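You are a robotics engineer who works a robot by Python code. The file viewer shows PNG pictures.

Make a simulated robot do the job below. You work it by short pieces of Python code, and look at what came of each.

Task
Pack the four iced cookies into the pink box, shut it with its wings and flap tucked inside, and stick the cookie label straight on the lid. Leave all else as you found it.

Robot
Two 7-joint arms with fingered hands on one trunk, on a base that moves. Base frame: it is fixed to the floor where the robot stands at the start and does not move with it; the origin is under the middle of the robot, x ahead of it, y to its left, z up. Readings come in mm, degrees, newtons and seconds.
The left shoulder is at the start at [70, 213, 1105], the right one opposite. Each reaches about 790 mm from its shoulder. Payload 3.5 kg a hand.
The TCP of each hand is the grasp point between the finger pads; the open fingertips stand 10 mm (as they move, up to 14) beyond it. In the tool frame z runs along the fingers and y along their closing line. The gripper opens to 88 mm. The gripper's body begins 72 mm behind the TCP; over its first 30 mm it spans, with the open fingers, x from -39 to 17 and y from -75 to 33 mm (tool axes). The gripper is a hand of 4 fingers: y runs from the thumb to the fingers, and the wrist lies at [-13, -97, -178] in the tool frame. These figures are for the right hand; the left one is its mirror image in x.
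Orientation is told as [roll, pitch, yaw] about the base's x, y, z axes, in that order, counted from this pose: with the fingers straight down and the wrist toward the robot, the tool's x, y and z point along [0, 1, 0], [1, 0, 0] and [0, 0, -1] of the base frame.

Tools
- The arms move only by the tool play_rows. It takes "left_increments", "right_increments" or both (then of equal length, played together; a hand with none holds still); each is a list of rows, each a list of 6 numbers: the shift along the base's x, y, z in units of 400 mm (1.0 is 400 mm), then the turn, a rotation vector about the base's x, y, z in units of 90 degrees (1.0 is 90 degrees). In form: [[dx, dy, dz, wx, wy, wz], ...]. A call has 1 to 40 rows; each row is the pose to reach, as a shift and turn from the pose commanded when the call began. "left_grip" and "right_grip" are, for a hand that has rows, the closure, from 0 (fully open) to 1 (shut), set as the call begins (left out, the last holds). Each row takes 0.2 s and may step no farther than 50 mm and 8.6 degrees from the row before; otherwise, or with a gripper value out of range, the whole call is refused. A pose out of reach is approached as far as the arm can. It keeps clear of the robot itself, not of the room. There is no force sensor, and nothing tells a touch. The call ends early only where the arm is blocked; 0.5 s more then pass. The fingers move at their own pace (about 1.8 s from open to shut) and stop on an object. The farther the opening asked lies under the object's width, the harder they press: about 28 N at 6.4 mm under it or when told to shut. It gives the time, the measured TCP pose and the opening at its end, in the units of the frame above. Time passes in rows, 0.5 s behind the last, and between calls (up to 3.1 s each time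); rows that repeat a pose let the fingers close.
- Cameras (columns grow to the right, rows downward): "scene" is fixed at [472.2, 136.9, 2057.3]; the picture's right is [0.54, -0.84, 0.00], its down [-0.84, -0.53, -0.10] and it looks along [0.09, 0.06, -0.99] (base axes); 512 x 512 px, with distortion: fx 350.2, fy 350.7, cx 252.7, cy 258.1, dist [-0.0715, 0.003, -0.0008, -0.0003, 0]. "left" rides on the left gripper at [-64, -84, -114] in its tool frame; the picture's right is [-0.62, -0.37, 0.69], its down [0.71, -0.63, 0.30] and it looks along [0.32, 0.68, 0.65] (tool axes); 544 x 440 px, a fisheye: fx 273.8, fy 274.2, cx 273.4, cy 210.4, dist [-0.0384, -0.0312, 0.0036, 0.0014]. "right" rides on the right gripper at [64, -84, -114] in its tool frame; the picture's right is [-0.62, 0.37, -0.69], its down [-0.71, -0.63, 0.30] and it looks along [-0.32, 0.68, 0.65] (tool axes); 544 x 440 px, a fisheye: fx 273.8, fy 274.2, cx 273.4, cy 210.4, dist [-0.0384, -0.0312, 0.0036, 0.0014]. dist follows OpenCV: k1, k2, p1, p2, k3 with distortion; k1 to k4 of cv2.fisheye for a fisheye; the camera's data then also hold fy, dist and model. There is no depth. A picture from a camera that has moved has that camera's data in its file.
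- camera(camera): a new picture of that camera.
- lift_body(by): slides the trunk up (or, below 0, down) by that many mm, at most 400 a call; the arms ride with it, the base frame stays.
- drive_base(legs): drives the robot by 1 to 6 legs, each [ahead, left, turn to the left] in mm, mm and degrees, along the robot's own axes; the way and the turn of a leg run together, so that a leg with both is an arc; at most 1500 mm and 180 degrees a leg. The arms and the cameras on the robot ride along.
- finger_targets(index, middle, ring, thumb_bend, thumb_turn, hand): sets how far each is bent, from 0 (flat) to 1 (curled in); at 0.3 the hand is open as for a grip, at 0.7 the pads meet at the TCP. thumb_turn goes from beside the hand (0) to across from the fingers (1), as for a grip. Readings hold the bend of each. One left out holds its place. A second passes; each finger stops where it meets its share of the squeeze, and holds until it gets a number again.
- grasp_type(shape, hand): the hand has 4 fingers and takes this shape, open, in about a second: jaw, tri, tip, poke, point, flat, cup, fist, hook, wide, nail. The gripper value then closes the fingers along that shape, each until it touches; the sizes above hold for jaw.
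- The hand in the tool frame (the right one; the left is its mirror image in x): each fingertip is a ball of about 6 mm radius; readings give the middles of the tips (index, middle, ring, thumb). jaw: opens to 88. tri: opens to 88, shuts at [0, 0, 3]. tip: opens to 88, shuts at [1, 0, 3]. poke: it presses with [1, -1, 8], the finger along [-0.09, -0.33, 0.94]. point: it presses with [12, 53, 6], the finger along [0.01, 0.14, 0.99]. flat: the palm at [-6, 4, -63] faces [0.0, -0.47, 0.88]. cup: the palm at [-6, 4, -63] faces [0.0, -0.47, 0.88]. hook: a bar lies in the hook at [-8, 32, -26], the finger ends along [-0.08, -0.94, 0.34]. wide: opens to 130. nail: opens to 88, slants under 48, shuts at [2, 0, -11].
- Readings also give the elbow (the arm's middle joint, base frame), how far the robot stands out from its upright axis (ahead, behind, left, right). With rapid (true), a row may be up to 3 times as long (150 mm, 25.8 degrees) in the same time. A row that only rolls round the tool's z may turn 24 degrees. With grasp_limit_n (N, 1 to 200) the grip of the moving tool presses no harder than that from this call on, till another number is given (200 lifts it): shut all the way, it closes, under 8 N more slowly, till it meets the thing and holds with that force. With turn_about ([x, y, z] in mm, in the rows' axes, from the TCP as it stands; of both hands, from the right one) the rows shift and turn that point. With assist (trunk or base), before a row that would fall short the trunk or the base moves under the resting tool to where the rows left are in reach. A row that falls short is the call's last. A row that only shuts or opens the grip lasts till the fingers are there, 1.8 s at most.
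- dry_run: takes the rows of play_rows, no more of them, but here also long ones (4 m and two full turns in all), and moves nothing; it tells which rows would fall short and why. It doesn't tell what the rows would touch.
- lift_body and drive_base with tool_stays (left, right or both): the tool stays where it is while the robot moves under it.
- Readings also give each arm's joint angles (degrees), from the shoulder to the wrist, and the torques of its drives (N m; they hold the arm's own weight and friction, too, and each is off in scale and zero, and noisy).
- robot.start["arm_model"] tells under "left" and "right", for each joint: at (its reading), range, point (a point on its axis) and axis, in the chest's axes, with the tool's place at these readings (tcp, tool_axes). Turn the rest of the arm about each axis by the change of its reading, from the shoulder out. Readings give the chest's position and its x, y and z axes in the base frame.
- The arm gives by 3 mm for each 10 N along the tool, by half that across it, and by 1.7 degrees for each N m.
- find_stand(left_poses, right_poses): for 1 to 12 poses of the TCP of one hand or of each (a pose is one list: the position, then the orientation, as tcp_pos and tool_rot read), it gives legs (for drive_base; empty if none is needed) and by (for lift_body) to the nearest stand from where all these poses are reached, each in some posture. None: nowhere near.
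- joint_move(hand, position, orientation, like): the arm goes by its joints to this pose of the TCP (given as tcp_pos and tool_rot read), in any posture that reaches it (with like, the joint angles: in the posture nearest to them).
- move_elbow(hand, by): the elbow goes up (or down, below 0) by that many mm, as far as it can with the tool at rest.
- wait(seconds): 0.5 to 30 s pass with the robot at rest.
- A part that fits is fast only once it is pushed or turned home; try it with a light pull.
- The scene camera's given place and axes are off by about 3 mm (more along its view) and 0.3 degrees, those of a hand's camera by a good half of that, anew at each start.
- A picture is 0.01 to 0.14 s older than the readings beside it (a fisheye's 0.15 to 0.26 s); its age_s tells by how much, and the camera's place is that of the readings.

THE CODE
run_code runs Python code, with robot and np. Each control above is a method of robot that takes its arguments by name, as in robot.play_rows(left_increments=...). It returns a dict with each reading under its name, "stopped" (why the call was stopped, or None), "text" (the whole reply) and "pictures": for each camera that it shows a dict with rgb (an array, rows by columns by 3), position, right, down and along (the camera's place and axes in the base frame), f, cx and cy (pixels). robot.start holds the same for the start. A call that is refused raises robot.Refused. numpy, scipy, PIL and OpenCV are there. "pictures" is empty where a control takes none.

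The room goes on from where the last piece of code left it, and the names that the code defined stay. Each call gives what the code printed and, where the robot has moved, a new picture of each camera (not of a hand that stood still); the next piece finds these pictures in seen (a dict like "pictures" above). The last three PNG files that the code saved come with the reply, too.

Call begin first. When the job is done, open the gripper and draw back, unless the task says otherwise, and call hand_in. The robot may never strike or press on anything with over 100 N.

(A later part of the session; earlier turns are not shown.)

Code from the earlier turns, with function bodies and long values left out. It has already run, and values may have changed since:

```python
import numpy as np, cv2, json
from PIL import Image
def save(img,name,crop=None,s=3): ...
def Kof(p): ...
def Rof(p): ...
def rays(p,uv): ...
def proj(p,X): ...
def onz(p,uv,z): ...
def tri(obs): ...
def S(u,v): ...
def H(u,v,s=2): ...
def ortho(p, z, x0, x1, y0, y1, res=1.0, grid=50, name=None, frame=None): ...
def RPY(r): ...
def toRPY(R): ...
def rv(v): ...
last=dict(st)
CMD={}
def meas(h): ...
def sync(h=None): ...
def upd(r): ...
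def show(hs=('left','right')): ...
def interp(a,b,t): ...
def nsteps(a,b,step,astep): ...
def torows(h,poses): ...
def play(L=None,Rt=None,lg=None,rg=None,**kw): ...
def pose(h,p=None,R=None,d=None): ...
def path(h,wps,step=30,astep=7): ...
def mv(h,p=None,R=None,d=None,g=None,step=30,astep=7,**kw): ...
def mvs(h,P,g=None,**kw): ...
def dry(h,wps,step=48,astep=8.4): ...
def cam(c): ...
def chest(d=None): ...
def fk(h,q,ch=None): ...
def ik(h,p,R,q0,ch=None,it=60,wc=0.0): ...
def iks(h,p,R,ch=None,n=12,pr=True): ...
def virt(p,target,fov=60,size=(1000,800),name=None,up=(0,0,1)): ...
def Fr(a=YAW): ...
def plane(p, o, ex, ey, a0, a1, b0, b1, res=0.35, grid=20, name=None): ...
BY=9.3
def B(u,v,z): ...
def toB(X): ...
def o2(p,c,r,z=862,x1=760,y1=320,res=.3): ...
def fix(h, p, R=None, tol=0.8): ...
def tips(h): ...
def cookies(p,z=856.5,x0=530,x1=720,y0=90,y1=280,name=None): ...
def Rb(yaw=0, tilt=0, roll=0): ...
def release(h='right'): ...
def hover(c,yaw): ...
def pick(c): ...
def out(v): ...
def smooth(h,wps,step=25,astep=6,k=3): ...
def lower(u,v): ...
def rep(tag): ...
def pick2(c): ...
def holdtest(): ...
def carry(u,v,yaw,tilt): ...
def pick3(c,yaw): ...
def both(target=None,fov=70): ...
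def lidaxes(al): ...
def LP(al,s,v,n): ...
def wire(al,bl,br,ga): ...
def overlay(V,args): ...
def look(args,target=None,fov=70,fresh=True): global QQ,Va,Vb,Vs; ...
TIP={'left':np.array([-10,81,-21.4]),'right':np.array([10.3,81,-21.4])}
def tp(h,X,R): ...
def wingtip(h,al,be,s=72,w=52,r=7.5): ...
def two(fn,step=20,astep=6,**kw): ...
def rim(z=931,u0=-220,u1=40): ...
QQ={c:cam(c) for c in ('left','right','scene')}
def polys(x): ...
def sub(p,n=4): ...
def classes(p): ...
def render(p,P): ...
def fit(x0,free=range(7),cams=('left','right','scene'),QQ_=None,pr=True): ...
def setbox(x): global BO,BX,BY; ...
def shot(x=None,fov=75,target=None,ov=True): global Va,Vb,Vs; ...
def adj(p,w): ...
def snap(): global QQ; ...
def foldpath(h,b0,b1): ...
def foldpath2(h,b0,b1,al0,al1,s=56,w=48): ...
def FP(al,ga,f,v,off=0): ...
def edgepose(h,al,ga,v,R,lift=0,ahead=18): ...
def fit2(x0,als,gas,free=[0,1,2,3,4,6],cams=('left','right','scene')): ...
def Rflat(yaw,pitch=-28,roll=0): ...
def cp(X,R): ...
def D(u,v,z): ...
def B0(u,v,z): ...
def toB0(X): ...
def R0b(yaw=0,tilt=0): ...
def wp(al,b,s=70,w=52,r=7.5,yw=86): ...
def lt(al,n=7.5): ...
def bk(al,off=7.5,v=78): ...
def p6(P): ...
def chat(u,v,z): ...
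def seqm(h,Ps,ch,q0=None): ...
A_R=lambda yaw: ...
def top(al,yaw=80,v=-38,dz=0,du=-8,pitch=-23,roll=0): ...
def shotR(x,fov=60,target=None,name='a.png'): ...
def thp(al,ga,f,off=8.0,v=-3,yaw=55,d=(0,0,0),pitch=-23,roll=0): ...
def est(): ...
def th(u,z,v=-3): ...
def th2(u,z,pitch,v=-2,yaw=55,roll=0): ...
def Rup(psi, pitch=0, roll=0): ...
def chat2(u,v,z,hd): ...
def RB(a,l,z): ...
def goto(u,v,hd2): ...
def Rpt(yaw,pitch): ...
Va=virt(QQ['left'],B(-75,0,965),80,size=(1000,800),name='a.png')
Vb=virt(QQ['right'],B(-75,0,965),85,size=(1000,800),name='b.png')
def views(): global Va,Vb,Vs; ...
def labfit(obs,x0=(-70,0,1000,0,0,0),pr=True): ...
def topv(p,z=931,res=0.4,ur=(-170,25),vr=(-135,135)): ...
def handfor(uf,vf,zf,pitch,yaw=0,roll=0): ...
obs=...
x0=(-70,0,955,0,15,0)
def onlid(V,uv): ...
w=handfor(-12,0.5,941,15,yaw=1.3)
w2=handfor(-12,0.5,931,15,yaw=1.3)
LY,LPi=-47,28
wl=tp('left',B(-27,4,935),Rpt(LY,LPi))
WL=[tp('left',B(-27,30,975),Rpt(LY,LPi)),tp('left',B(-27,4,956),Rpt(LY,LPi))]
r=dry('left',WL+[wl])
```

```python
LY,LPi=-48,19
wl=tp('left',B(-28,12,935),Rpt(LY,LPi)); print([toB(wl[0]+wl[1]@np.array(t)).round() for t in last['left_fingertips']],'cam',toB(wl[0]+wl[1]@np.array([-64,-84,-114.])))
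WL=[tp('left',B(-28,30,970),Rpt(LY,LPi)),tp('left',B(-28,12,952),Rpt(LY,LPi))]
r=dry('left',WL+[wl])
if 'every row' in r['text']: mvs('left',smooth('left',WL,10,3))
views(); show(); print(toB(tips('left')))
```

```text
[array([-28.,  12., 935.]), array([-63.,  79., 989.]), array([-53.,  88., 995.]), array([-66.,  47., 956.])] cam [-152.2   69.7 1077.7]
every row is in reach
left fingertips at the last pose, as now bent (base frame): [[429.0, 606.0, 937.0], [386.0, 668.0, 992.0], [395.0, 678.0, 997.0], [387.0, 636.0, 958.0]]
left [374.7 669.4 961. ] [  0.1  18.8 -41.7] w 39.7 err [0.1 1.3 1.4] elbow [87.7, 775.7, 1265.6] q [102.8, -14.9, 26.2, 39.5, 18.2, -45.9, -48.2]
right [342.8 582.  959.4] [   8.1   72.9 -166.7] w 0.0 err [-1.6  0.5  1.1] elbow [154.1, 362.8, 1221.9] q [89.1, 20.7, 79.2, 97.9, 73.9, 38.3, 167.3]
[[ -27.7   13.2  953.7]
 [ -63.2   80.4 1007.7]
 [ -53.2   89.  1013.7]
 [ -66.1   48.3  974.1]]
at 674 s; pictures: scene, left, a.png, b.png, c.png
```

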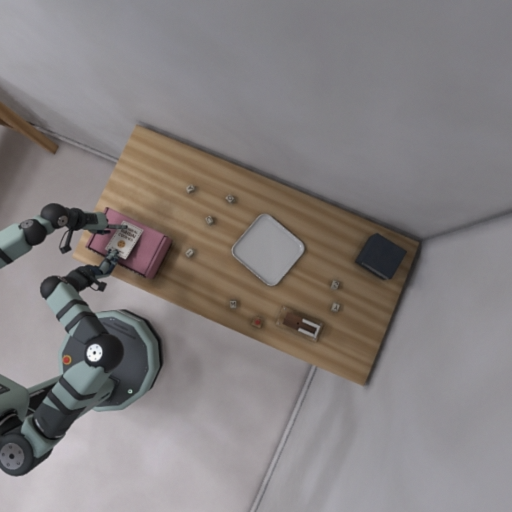

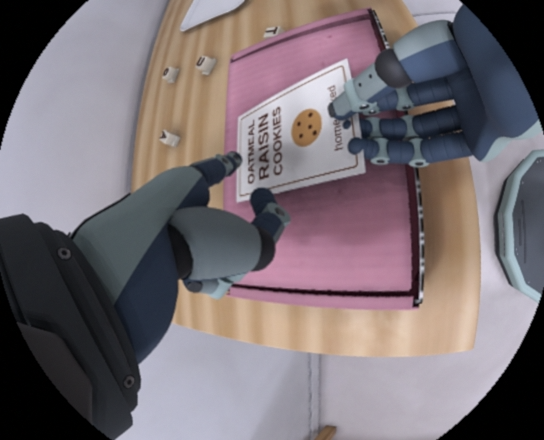

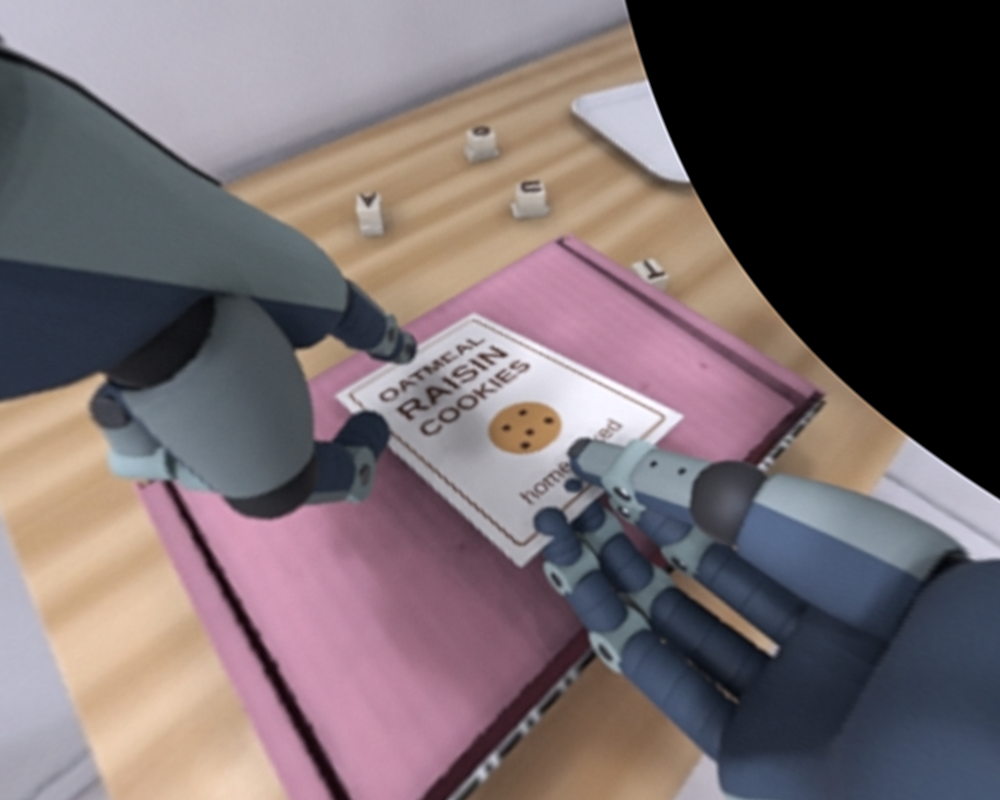

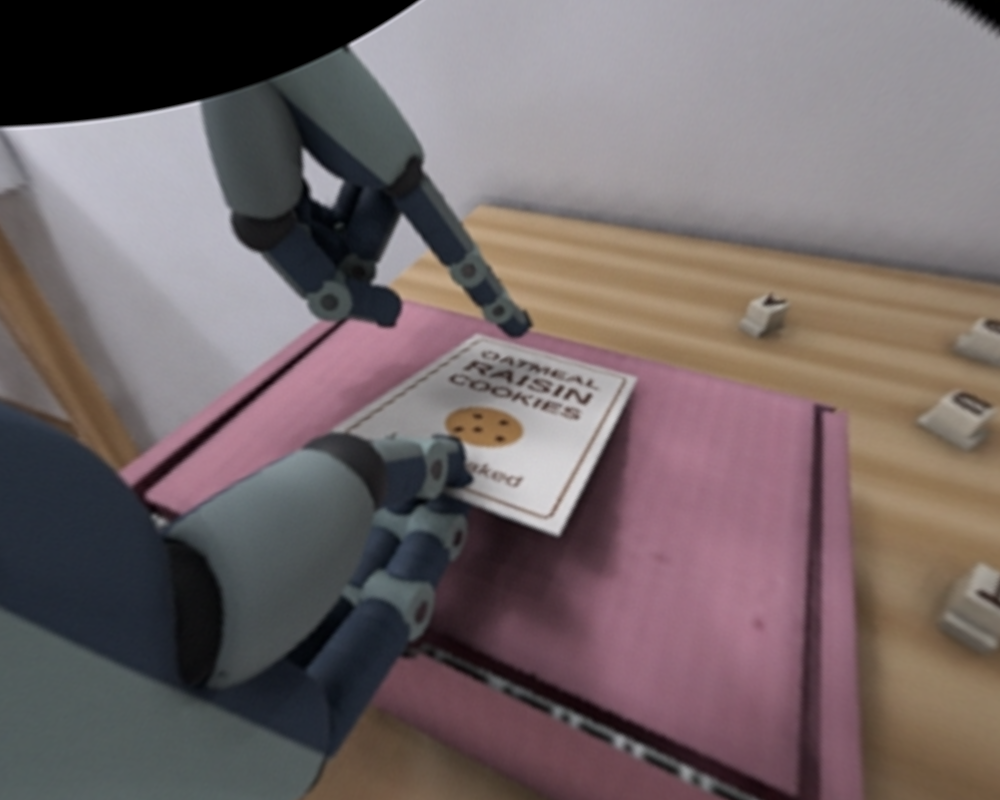

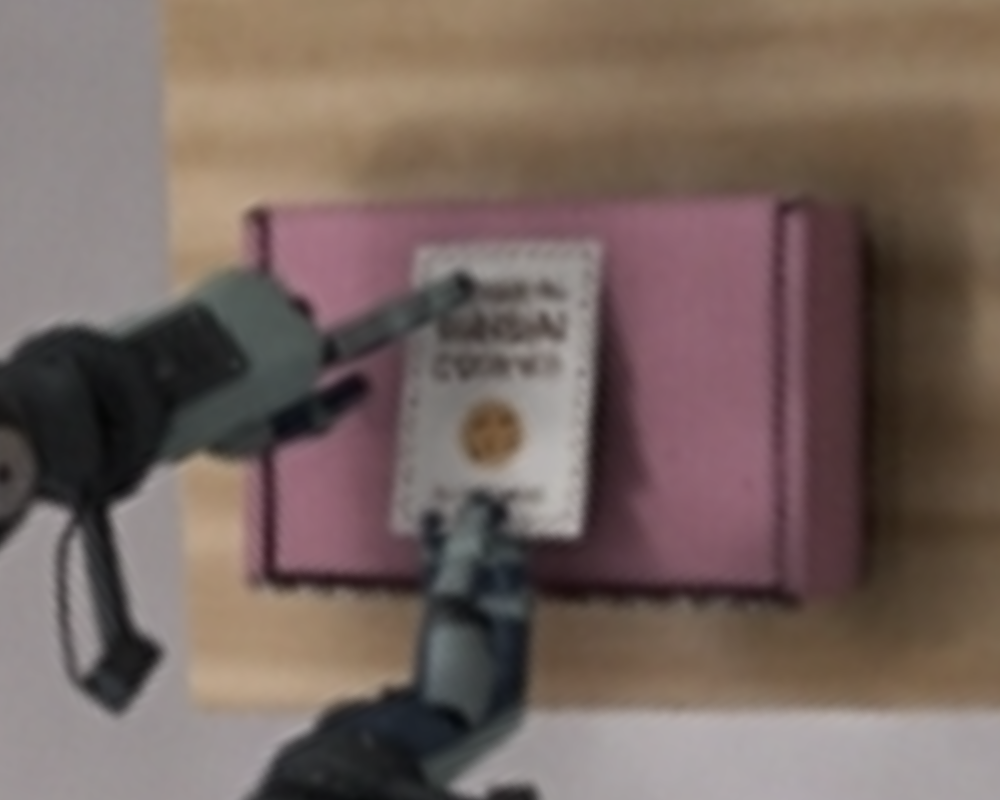

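```python
mvs('left',path('left',[tp('left',B(-28,12,935.5),Rpt(LY,LPi))],2,3))
views(); show(); print(toB(tips('left')), last['left_fingertips'])
Image.fromarray(np.hstack([topv(QQ['left'],933),topv(QQ['right'],933)])).save('c.png')
```

```text
left [373.5 667.8 945.1] [  0.1  18.8 -41.7] w 42.1 err [-1.1 -0.3  2. ] elbow [86.2, 770.8, 1255.7] q [100.1, -15.4, 25.2, 37.5, 17.5, -45.4, -48.2]
right [342.7 582.1 959.5] [   8.1   72.9 -166.7] w 0.0 err [-1.7  0.6  1.2] elbow [154.1, 362.8, 1221.9] q [89.1, 20.7, 79.2, 97.9, 73.9, 38.3, 167.3]
[[-27.8  10.4 939.8]
 [-64.5  79.  991.8]
 [-54.6  87.6 997.8]
 [-67.4  46.8 958.2]] [[-10.2, 82.7, -22.6], [8.4, -5.5, -47.4], [21.6, -7.2, -53.2], [-15.3, 26.1, -22.7]]
at 677 s; pictures: scene, left, a.png, b.png, c.png
```

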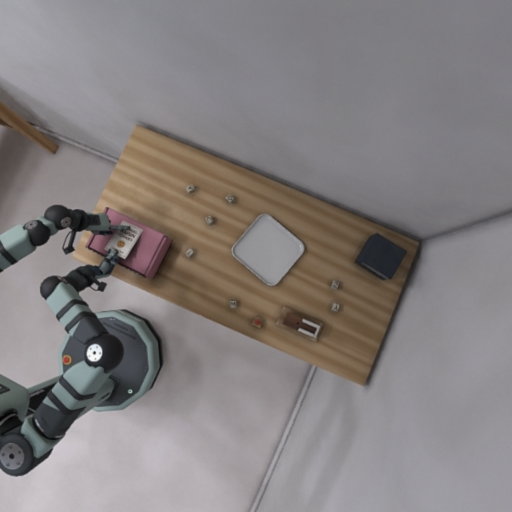

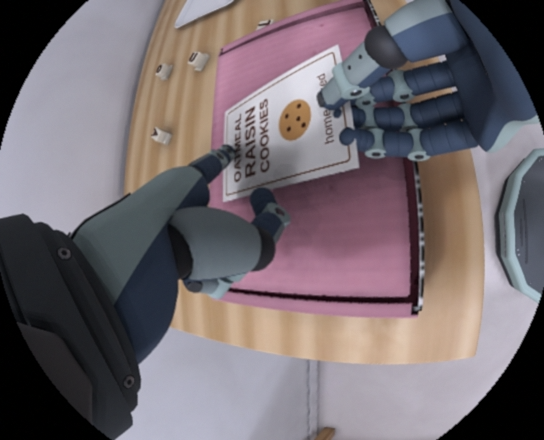

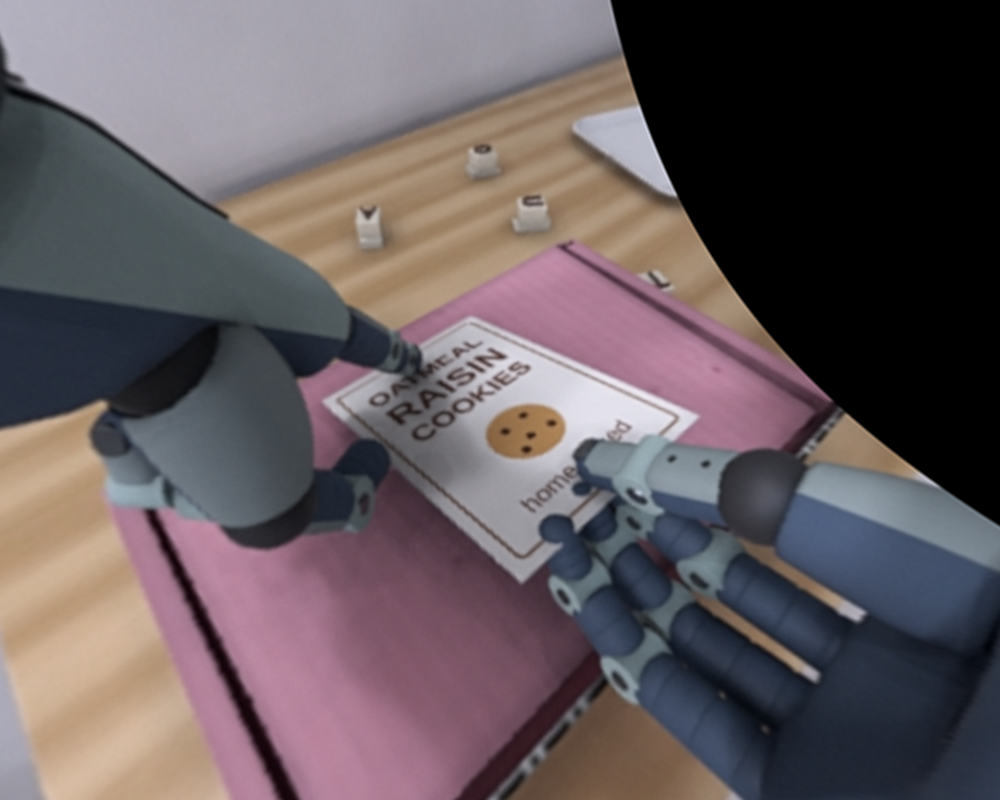

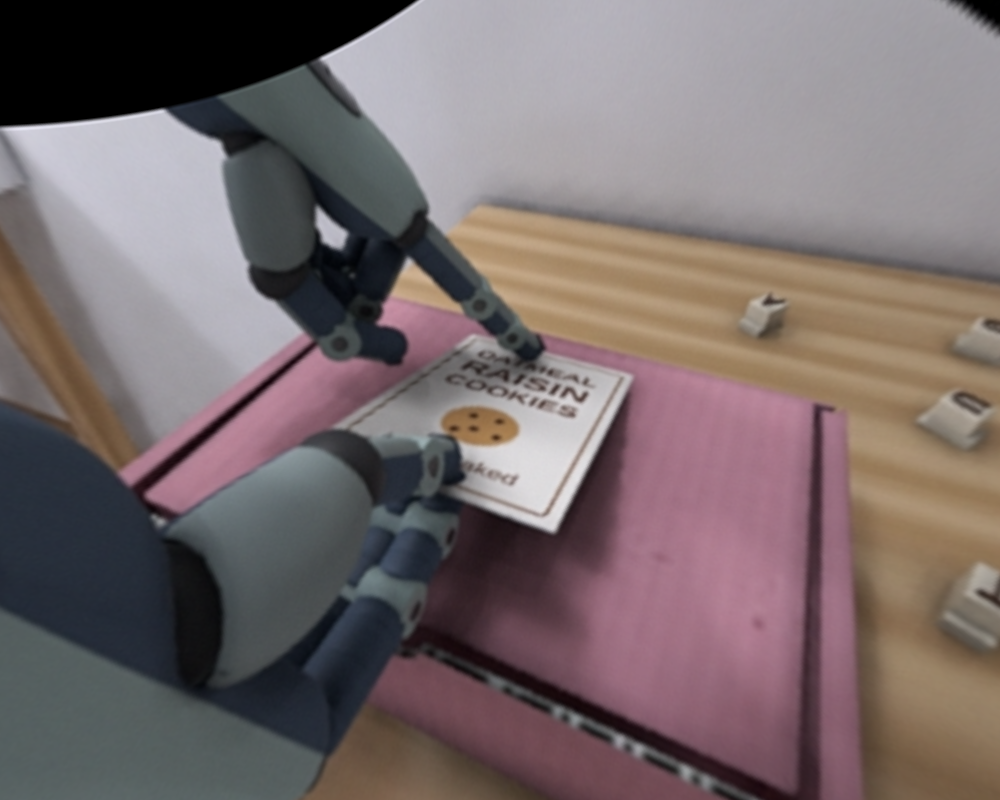

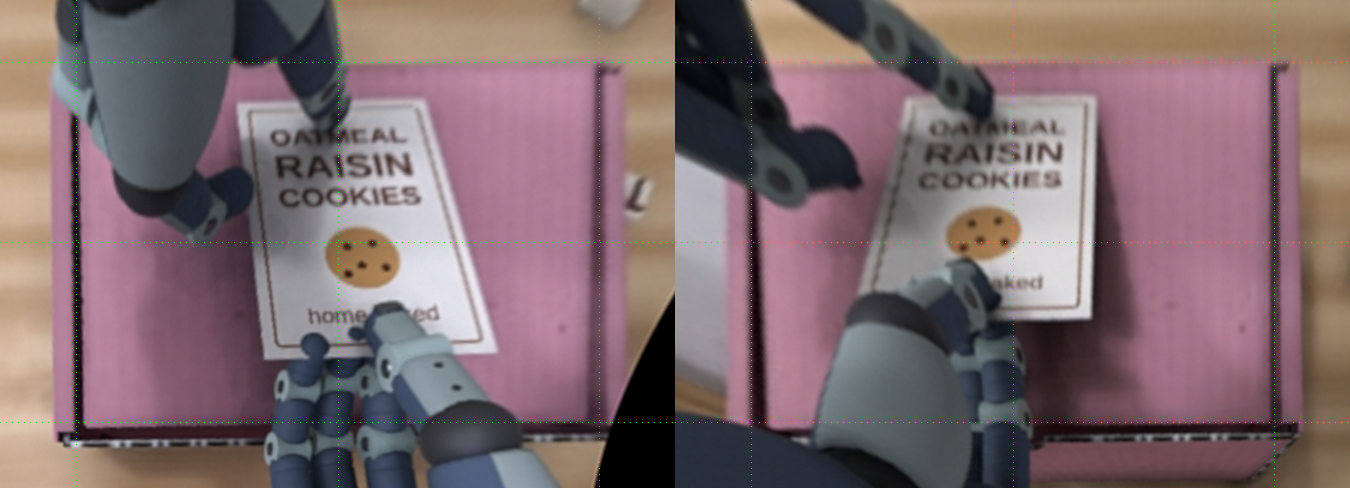

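```python
mv('left',d=(0,0,-4),step=1.5)
print(last['left_fingertips'][0], toB(tips('left')[0]), last['right_bend'])
upd(robot.finger_targets(thumb_bend=0.5,hand='right'))
views(); show(); print(toB(tips('left')[0]), last['left_fingertips'][0], last['right_fingertips'], last['right_bend'])
Image.fromarray(np.hstack([topv(QQ['left'],933),topv(QQ['right'],933)])).save('c.png')
```

```text
[-10.7, 88.4, -29.9] [-23.1   5.9 939.1] [0.71, 0.71, 0.72, 0.71, 1.0]
left [374.3 669.  943.8] [  0.2  18.2 -41.8] w 41.0 err [-0.3  0.9  4.7] elbow [90.6, 774.6, 1250.3] q [99.5, -15.5, 25.0, 36.8, 17.2, -45.2, -48.2]
right [342.4 582.2 959.7] [   8.2   72.9 -166.7] w 17.6 err [-2.   0.7  1.4] elbow [154.1, 362.8, 1221.9] q [89.1, 20.7, 79.2, 97.8, 73.9, 38.3, 167.2]
[-28.   12.3 939.5] [-10.3, 81.4, -22.3] [[2.9, 3.8, 3.8], [-9.4, 5.1, 2.2], [-23.0, 2.3, -0.5], [-4.1, -27.8, 2.3]] [0.7, 0.71, 0.72, 0.6, 1.0]
at 679 s; pictures: scene, right, a.png, b.png, c.png
```

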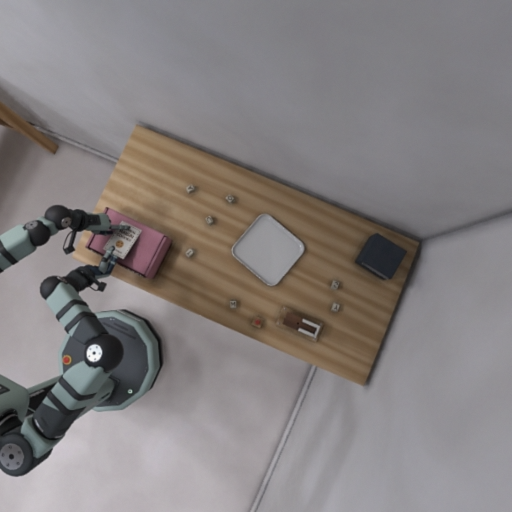

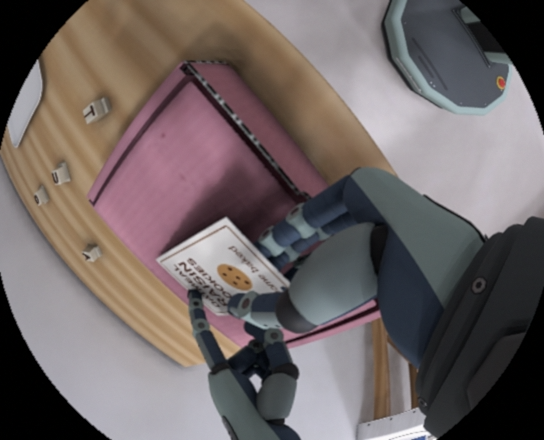

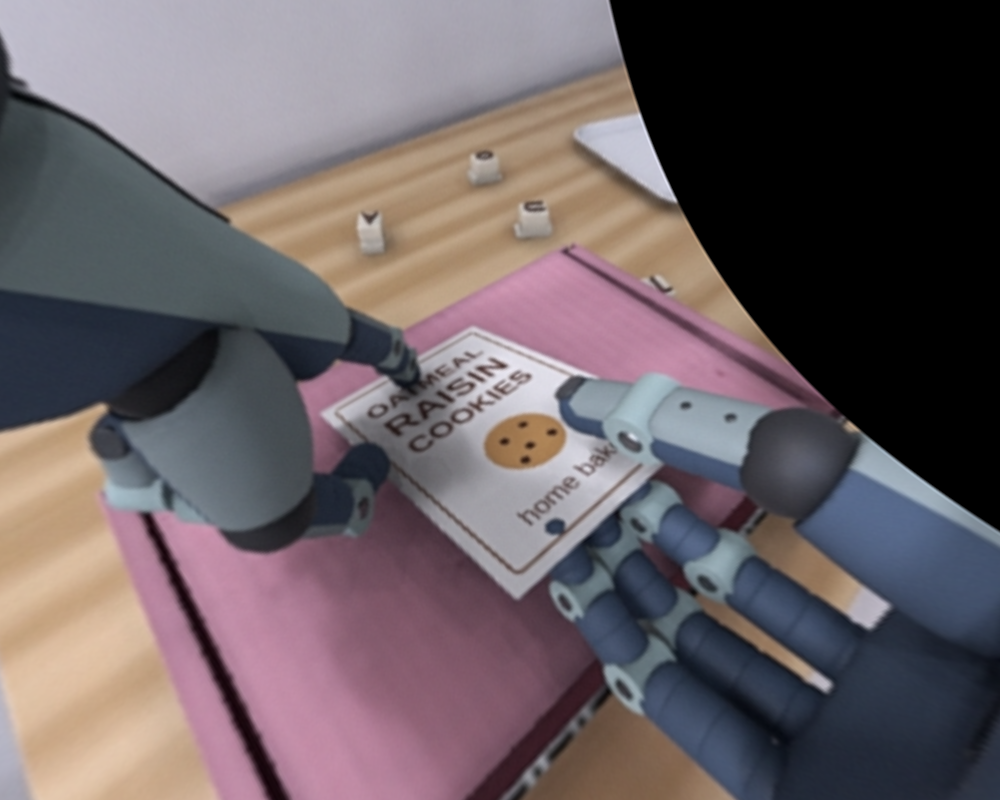

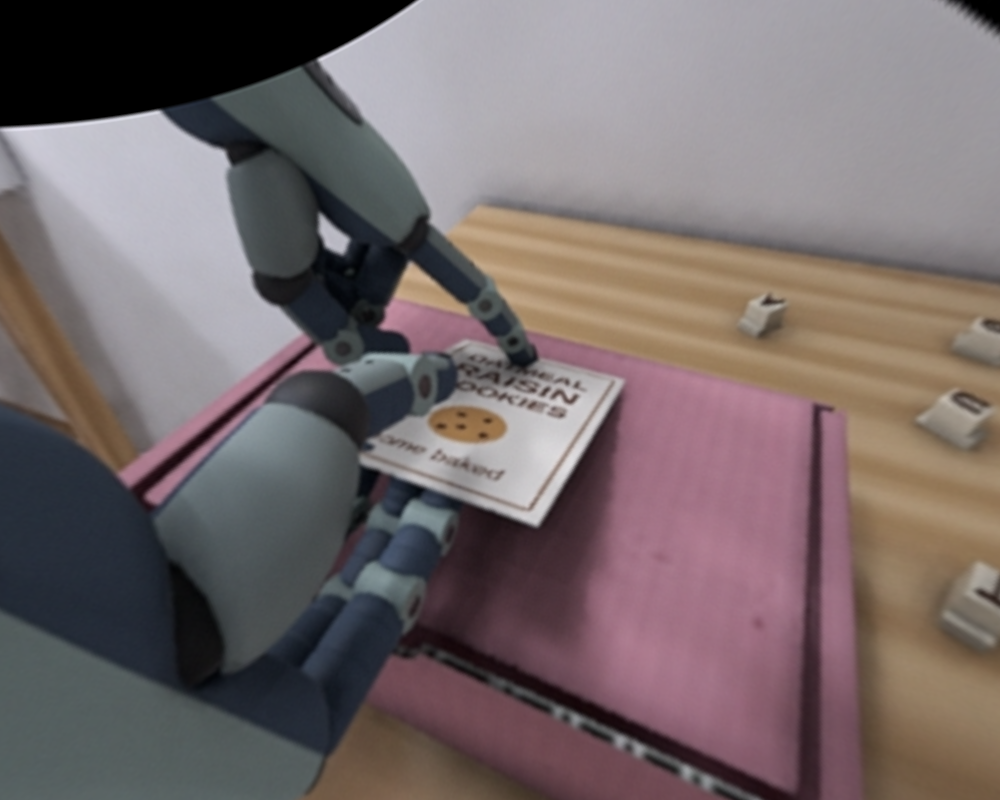

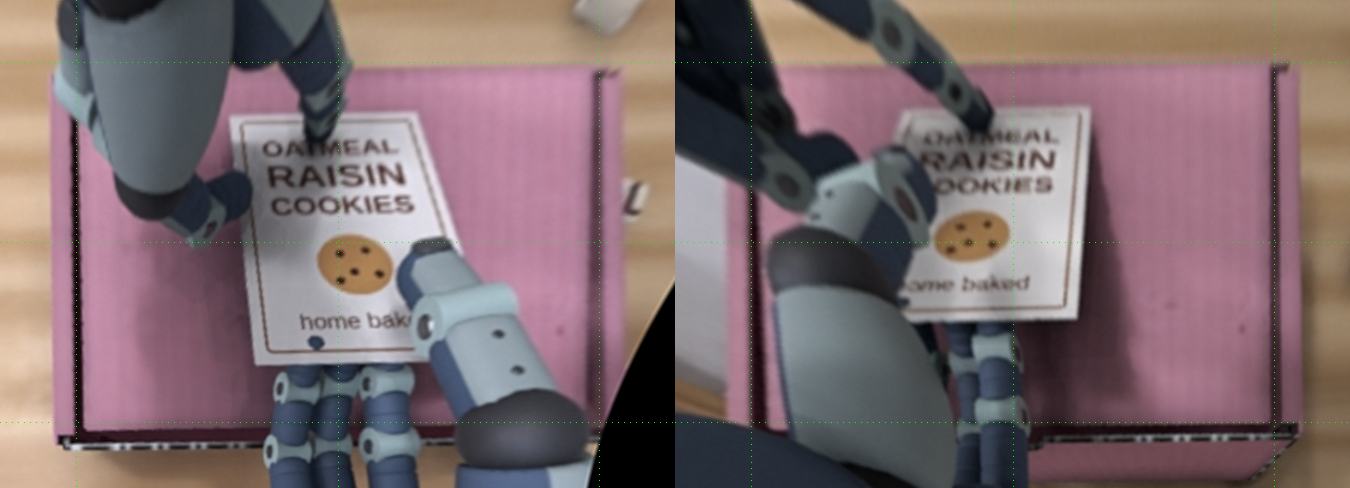

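```python
W=[pose('right',d=D(-16,0,0)),pose('right',d=D(-34,0,1))]
r=dry('right',W)
if 'every row' in r['text']: mvs('right',path('right',W,2,3))
views(); show(); print(toB(tips('left')[0]), last['left_fingertips'][0])
Image.fromarray(np.hstack([topv(QQ['left'],932),topv(QQ['right'],932)])).save('c.png')
```

```text
every row is in reach
right fingertips at the last pose, as now bent (base frame): [[312.0, 576.0, 955.0], [309.0, 587.0, 955.0], [305.0, 601.0, 958.0], [318.0, 585.0, 986.0]]
left [373.9 668.5 941.5] [  0.3  19.2 -41.7] w 42.1 err [-0.7  0.4  2.4] elbow [87.9, 769.5, 1249.9] q [98.3, -16.1, 24.2, 35.5, 17.2, -45.8, -48.1]
right [311.2 579.3 960.1] [   8.1   72.9 -166.7] w 17.0 err [0.6 1.6 0.8] elbow [153.4, 361.2, 1200.5] q [83.3, 21.7, 85.9, 104.4, 84.0, 43.9, 174.1]
[-28.    9.9 936.9] [-11.4, 82.7, -24.0]
at 684 s; pictures: scene, right, a.png, b.png, c.png
```

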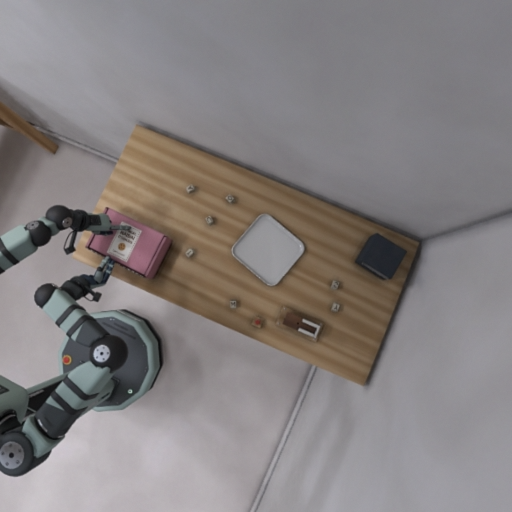

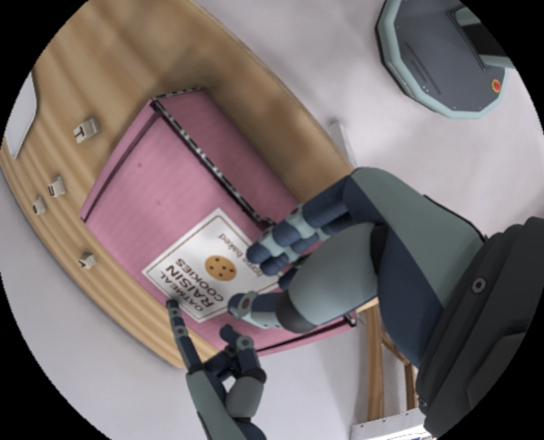

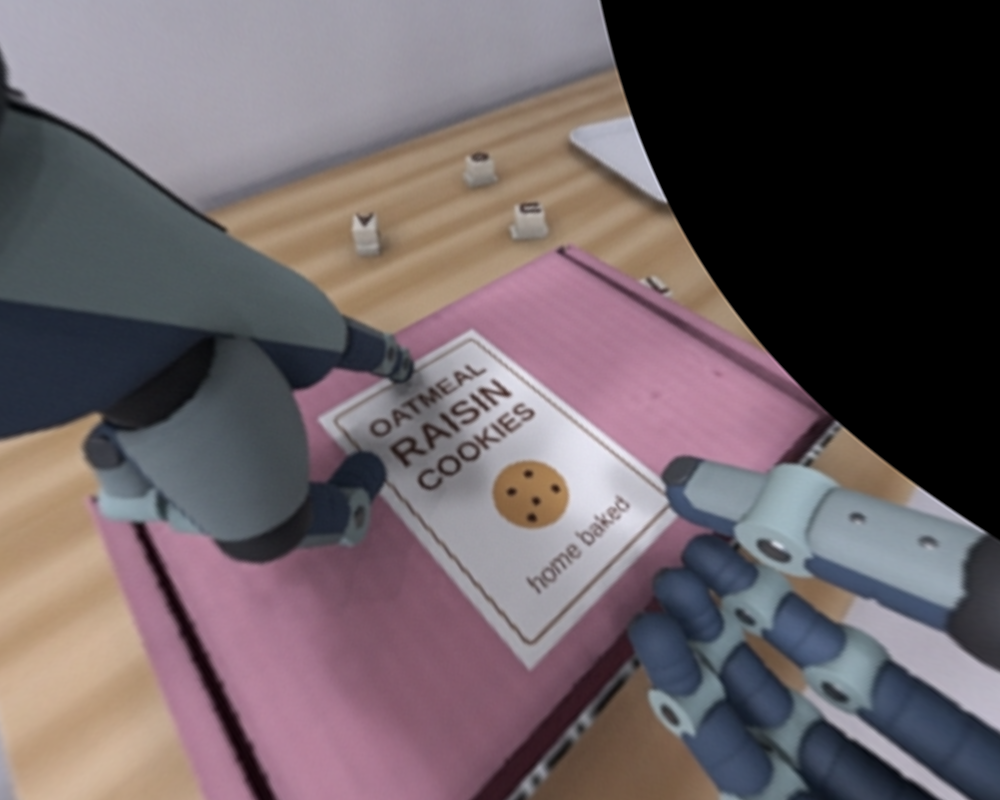

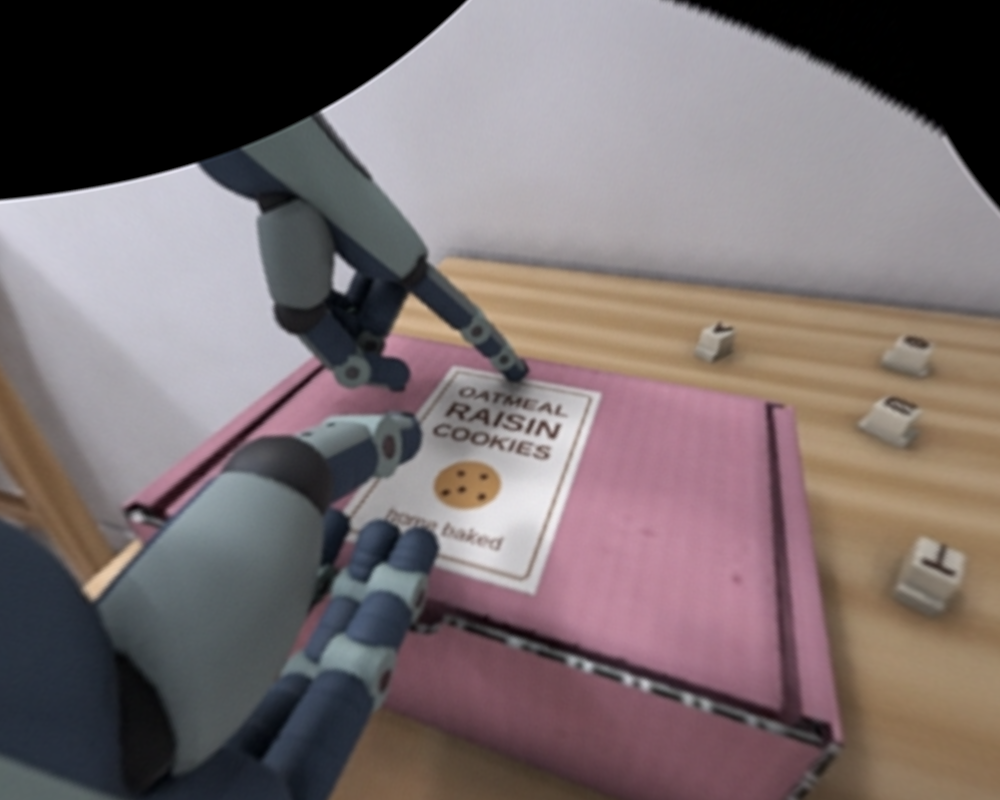

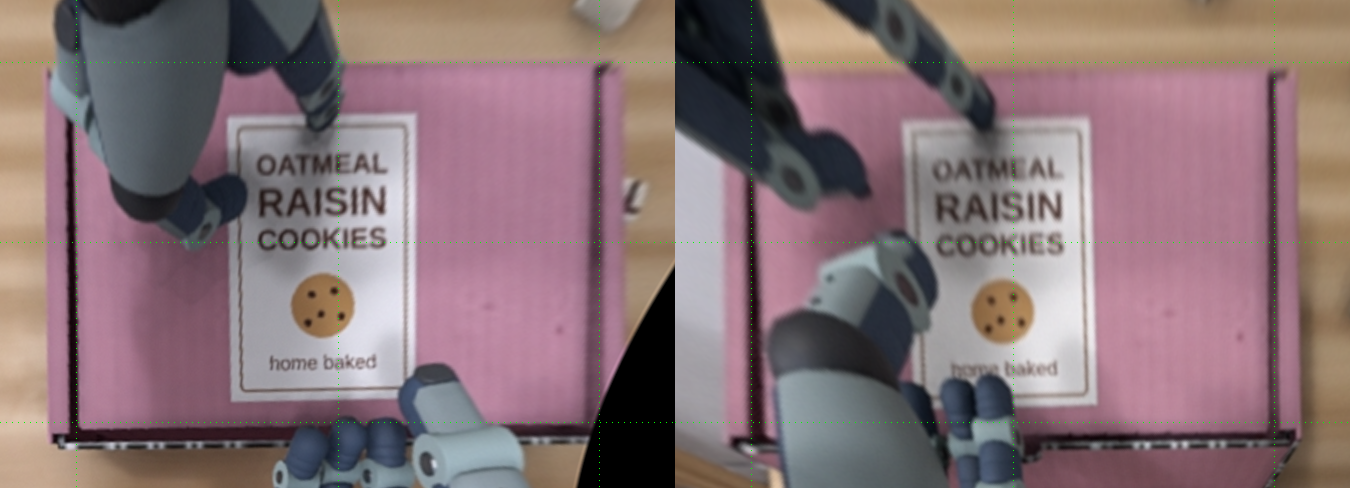

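```python
W=[pose('right',d=D(-8,-10,25)),(B(-140,-150,1030),Rup(BY+15,15))]
r=dry('right',W)
if 'every row' in r['text']: mvs('right',smooth('right',W,15,4))
mv('left',d=(0,0,-5),step=1.5); upd(robot.wait(seconds=1)); show(('left',)); print(last['left_fingertips'][0])
mv('left',d=(0,0,14),step=2.5); mv('left',d=D(-15,15,40),step=12)
views(); show()
Image.fromarray(np.hstack([topv(QQ['left'],932),topv(QQ['scene'],932)])).save('c.png')
```

```text
right hand would fall short: row 1 (row 1: joint 5, 7 at its end (1 is at the shoulder); short by 30.0 mm and 0.0 degrees; another posture of the arm reaches the last pose; with assist the robot looks for a place from which the rows are in reach)
right fingertips at the last pose, as now bent (base frame): [[338.0, 430.0, 1027.0], [333.0, 441.0, 1027.0], [325.0, 453.0, 1029.0], [342.0, 439.0, 1057.0]]
left [375.2 668.8 939.1] [  0.2  18.1 -41.9] w 40.9 err [0.6 0.7 5. ] elbow [88.0, 771.8, 1244.0] q [97.8, -15.6, 24.4, 35.2, 16.4, -45.2, -48.4]
[-8.8, 81.9, -20.6]
left [356.4 681.4 989.5] [  0.2  19.  -41.8] w 39.8 err [-1.6 -0.   1.4] elbow [80.8, 794.2, 1312.1] q [110.7, -10.7, 28.7, 52.6, 18.3, -41.8, -47.5]
right [311.4 577.4 958.7] [   8.    72.9 -166.6] w 17.0 err [ 0.8 -0.3 -0.6] elbow [153.4, 361.2, 1200.5] q [83.3, 21.7, 85.9, 104.3, 84.0, 43.9, 174.1]
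at 691 s; pictures: scene, left, a.png, b.png, c.png
```

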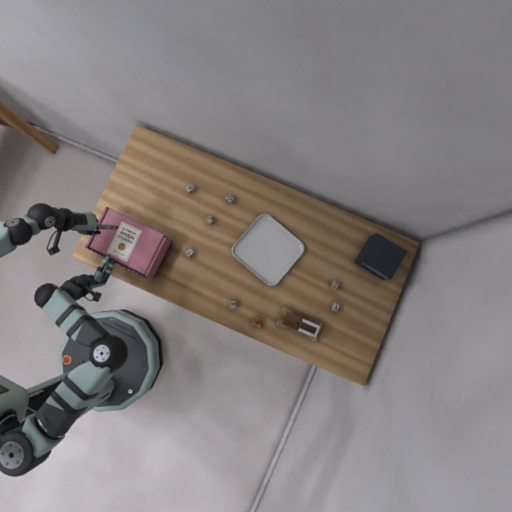

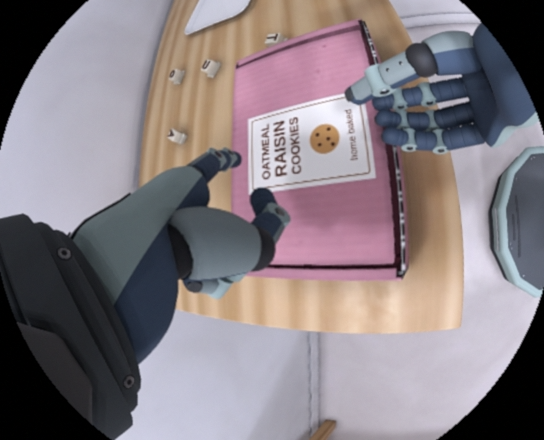

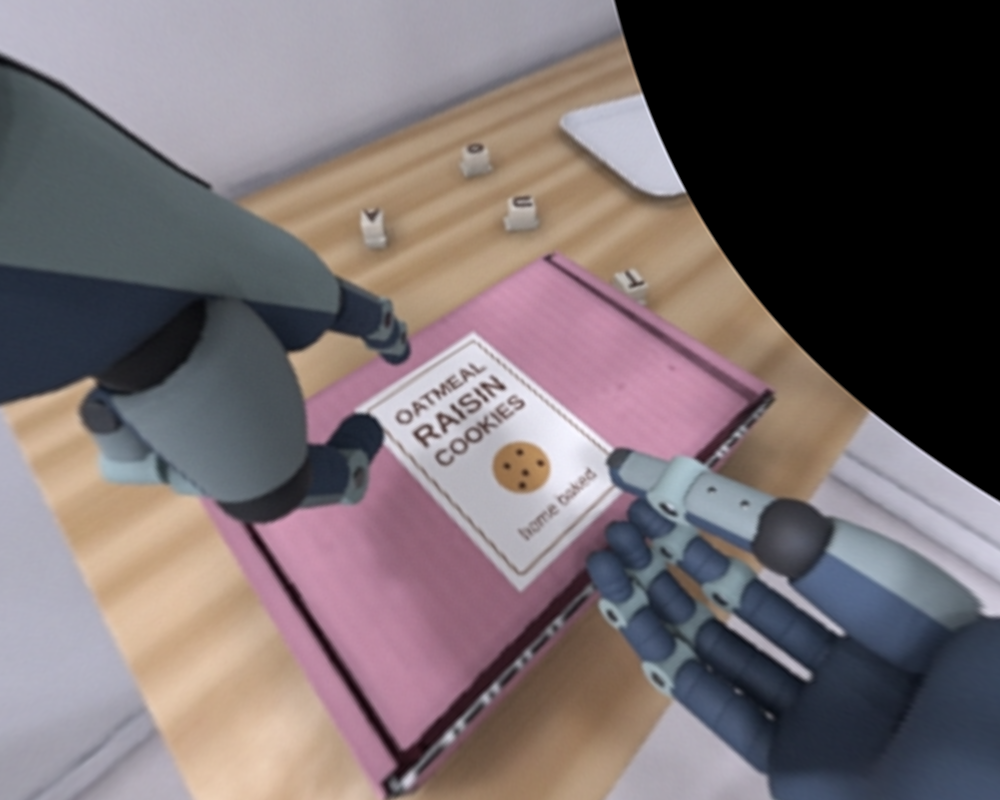

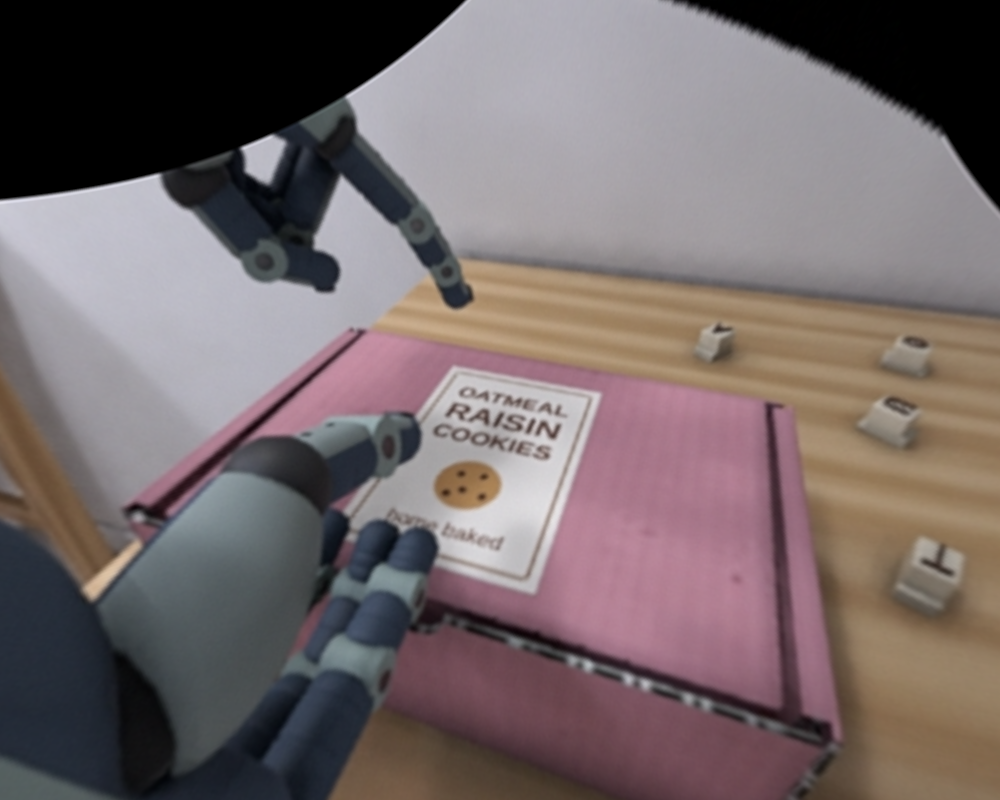

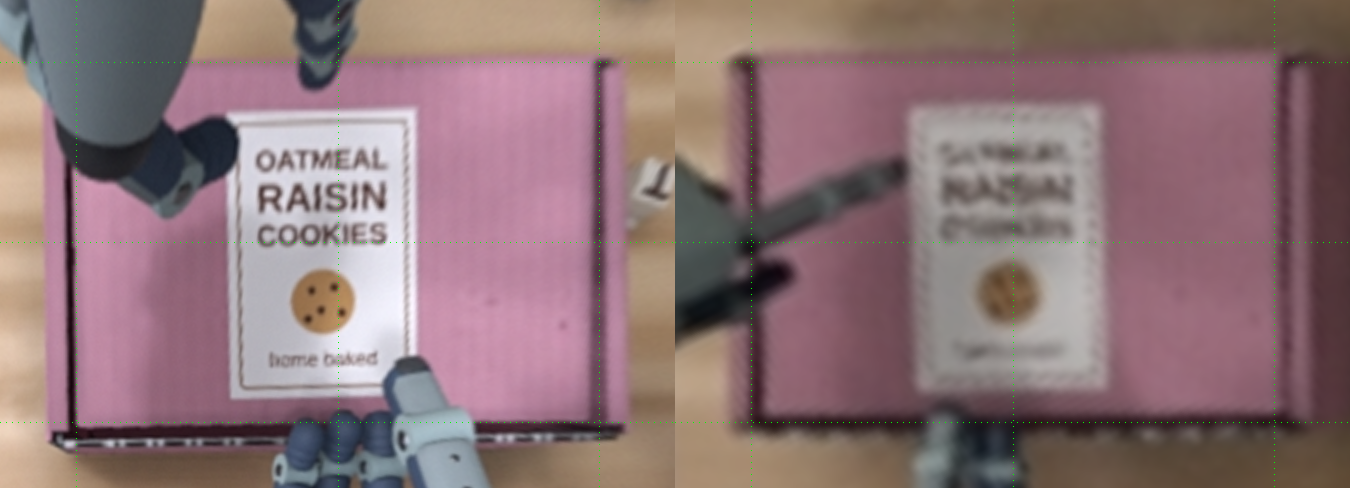

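```python
p=CMD['right'][0]
for W in ([(p+D(0,-25,12),Rup(BY+10,17)),(B(-140,-150,1020),Rup(BY+25,15))],[(p+D(4,-20,10),Rup(BY+10,17,-8)),(B(-130,-150,1020),Rup(BY+25,15,-20))],[(p+D(4,-20,10),Rup(BY+10,17,8)),(B(-130,-150,1020),Rup(BY+25,15,20))]):
    r=dry('right',W)
    if 'every row' in r['text']:
        mvs('right',path('right',W,15,4)); break
upd(robot.grasp_type(shape='poke',hand='left')); upd(robot.wait(seconds=1.5))
show(); print(last['left_fingertips'])
```

```text
every row is in reach
right fingertips at the last pose, as now bent (base frame): [[338.0, 431.0, 1017.0], [331.0, 441.0, 1017.0], [322.0, 451.0, 1019.0], [341.0, 441.0, 1047.0]]
left [356.6 681.3 989.6] [  0.2  19.  -41.7] w 0.2 err [-1.4 -0.1  1.5] elbow [82.5, 795.5, 1312.0] q [110.4, -10.6, 28.6, 52.4, 18.2, -41.8, -47.6]
right [ 333.4  432.  1022. ] [  -0.5   75.3 -149.3] w 17.0 err [-3.3  0.5  2. ] elbow [32.8, 160.5, 1232.1] q [88.4, 68.5, 88.3, 117.5, 51.7, 17.7, 110.0]
[[-2.3, -0.3, 2.1], [8.2, -2.9, -38.6], [21.5, -5.9, -47.1], [-4.8, -2.4, -34.9]]
at 697 s; pictures: scene, right, left
```

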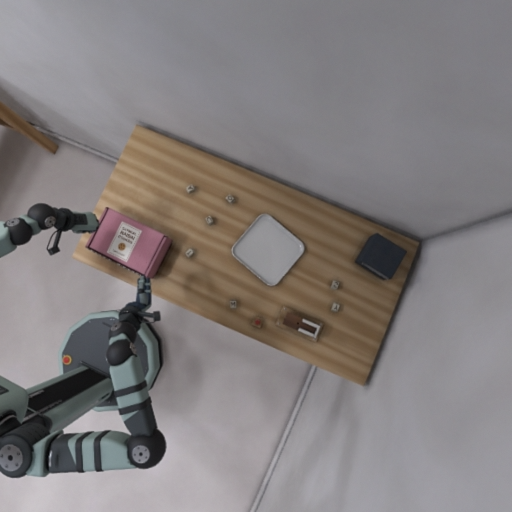

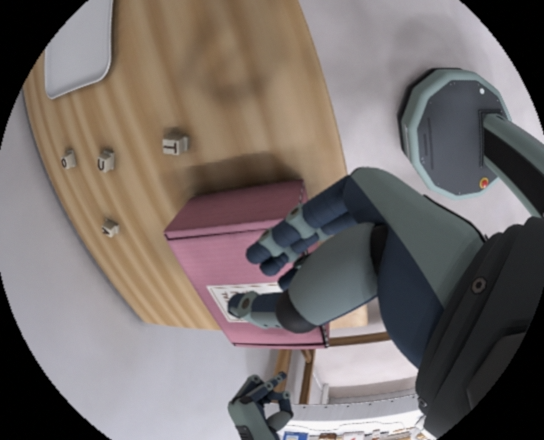

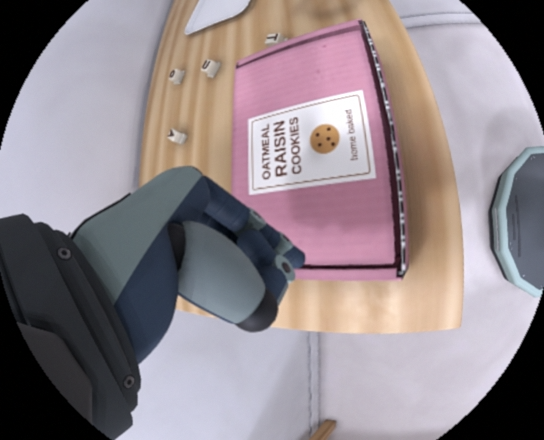

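```python
mv('left',d=(0,0,25),step=15)
goto(-635,65,8.7)
PT=np.array(last['left_fingertips'][0]); Rk=Rpt(-30,-17)
def pk(u,v,z): return B(u,v,z)-Rk@PT,Rk
r=dry('left',[pk(-77,5,975),pk(-77,5,930),pk(-35,-20,930),pk(-119,30,928)])
if 'every row' in r['text']:
    mvs('left',smooth('left',[pk(-77,5,985),pk(-77,5,950)],15,5))
    upd(robot.wait(seconds=0.5)); e0=meas('left')[0]-CMD['left'][0]; print('free err',e0,toB(tips('left')[0]))
    snap(); Image.fromarray(np.hstack([topv(QQ['left'],932),topv(QQ['scene'],932)])).save('a.png')
    for z in (938,934,931,928.5):
        mvs('left',path('left',[pk(-77,5,z)],2,3)); print(z,meas('left')[0]-CMD['left'][0]-e0,toB(tips('left')[0]),last['left_fingertips'][0],last['left_joint torques'])
    upd(robot.wait(seconds=1.0))
    snap(); Image.fromarray(np.hstack([topv(QQ['left'],932),topv(QQ['scene'],932)])).save('b.png')
```

```text
[[49.53276684986045, -28.47892844928863, 0.0]]
now [-633.8   65.6    0. ] 8.7 elbows [-435.4 -414.3 1232.8] [-288.9  206.4 1330.5]
every row is in reach
left fingertips at the last pose, as now bent (base frame): [[335.0, 615.0, 929.0], [326.0, 630.0, 967.0], [326.0, 644.0, 974.0], [322.0, 618.0, 964.0]]
free err [-1.2  1.9  1.7] [-80.8   9.  950.7]
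938 [-1.1  0.2 -1.2] [-80.3   8.7 938.1] [-1.5, -1.0, 1.8] [15.86, 1.41, 3.29, -1.96, -0.49, 0.45, 0.21]
934 [ 0.4 -0.6 -1. ] [-78.9   7.7 934.3] [-1.5, -1.0, 1.8] [15.1, 2.22, 2.81, -1.62, -0.65, 0.57, 0.11]
931 [-1.1  0.1  2.1] [-80.2   7.2 933.9] [-2.6, -0.4, 2.5] [13.48, 2.63, 1.46, -1.3, -0.09, 0.1, -0.04]
928.5 [-0.1 -0.7  5.3] [-80.5   7.6 934.9] [-2.1, -2.0, 1.7] [11.4, 0.85, 1.17, 0.14, 0.22, -0.63, 0.07]
at 708 s; pictures: scene, right, left, a.png, b.png
```

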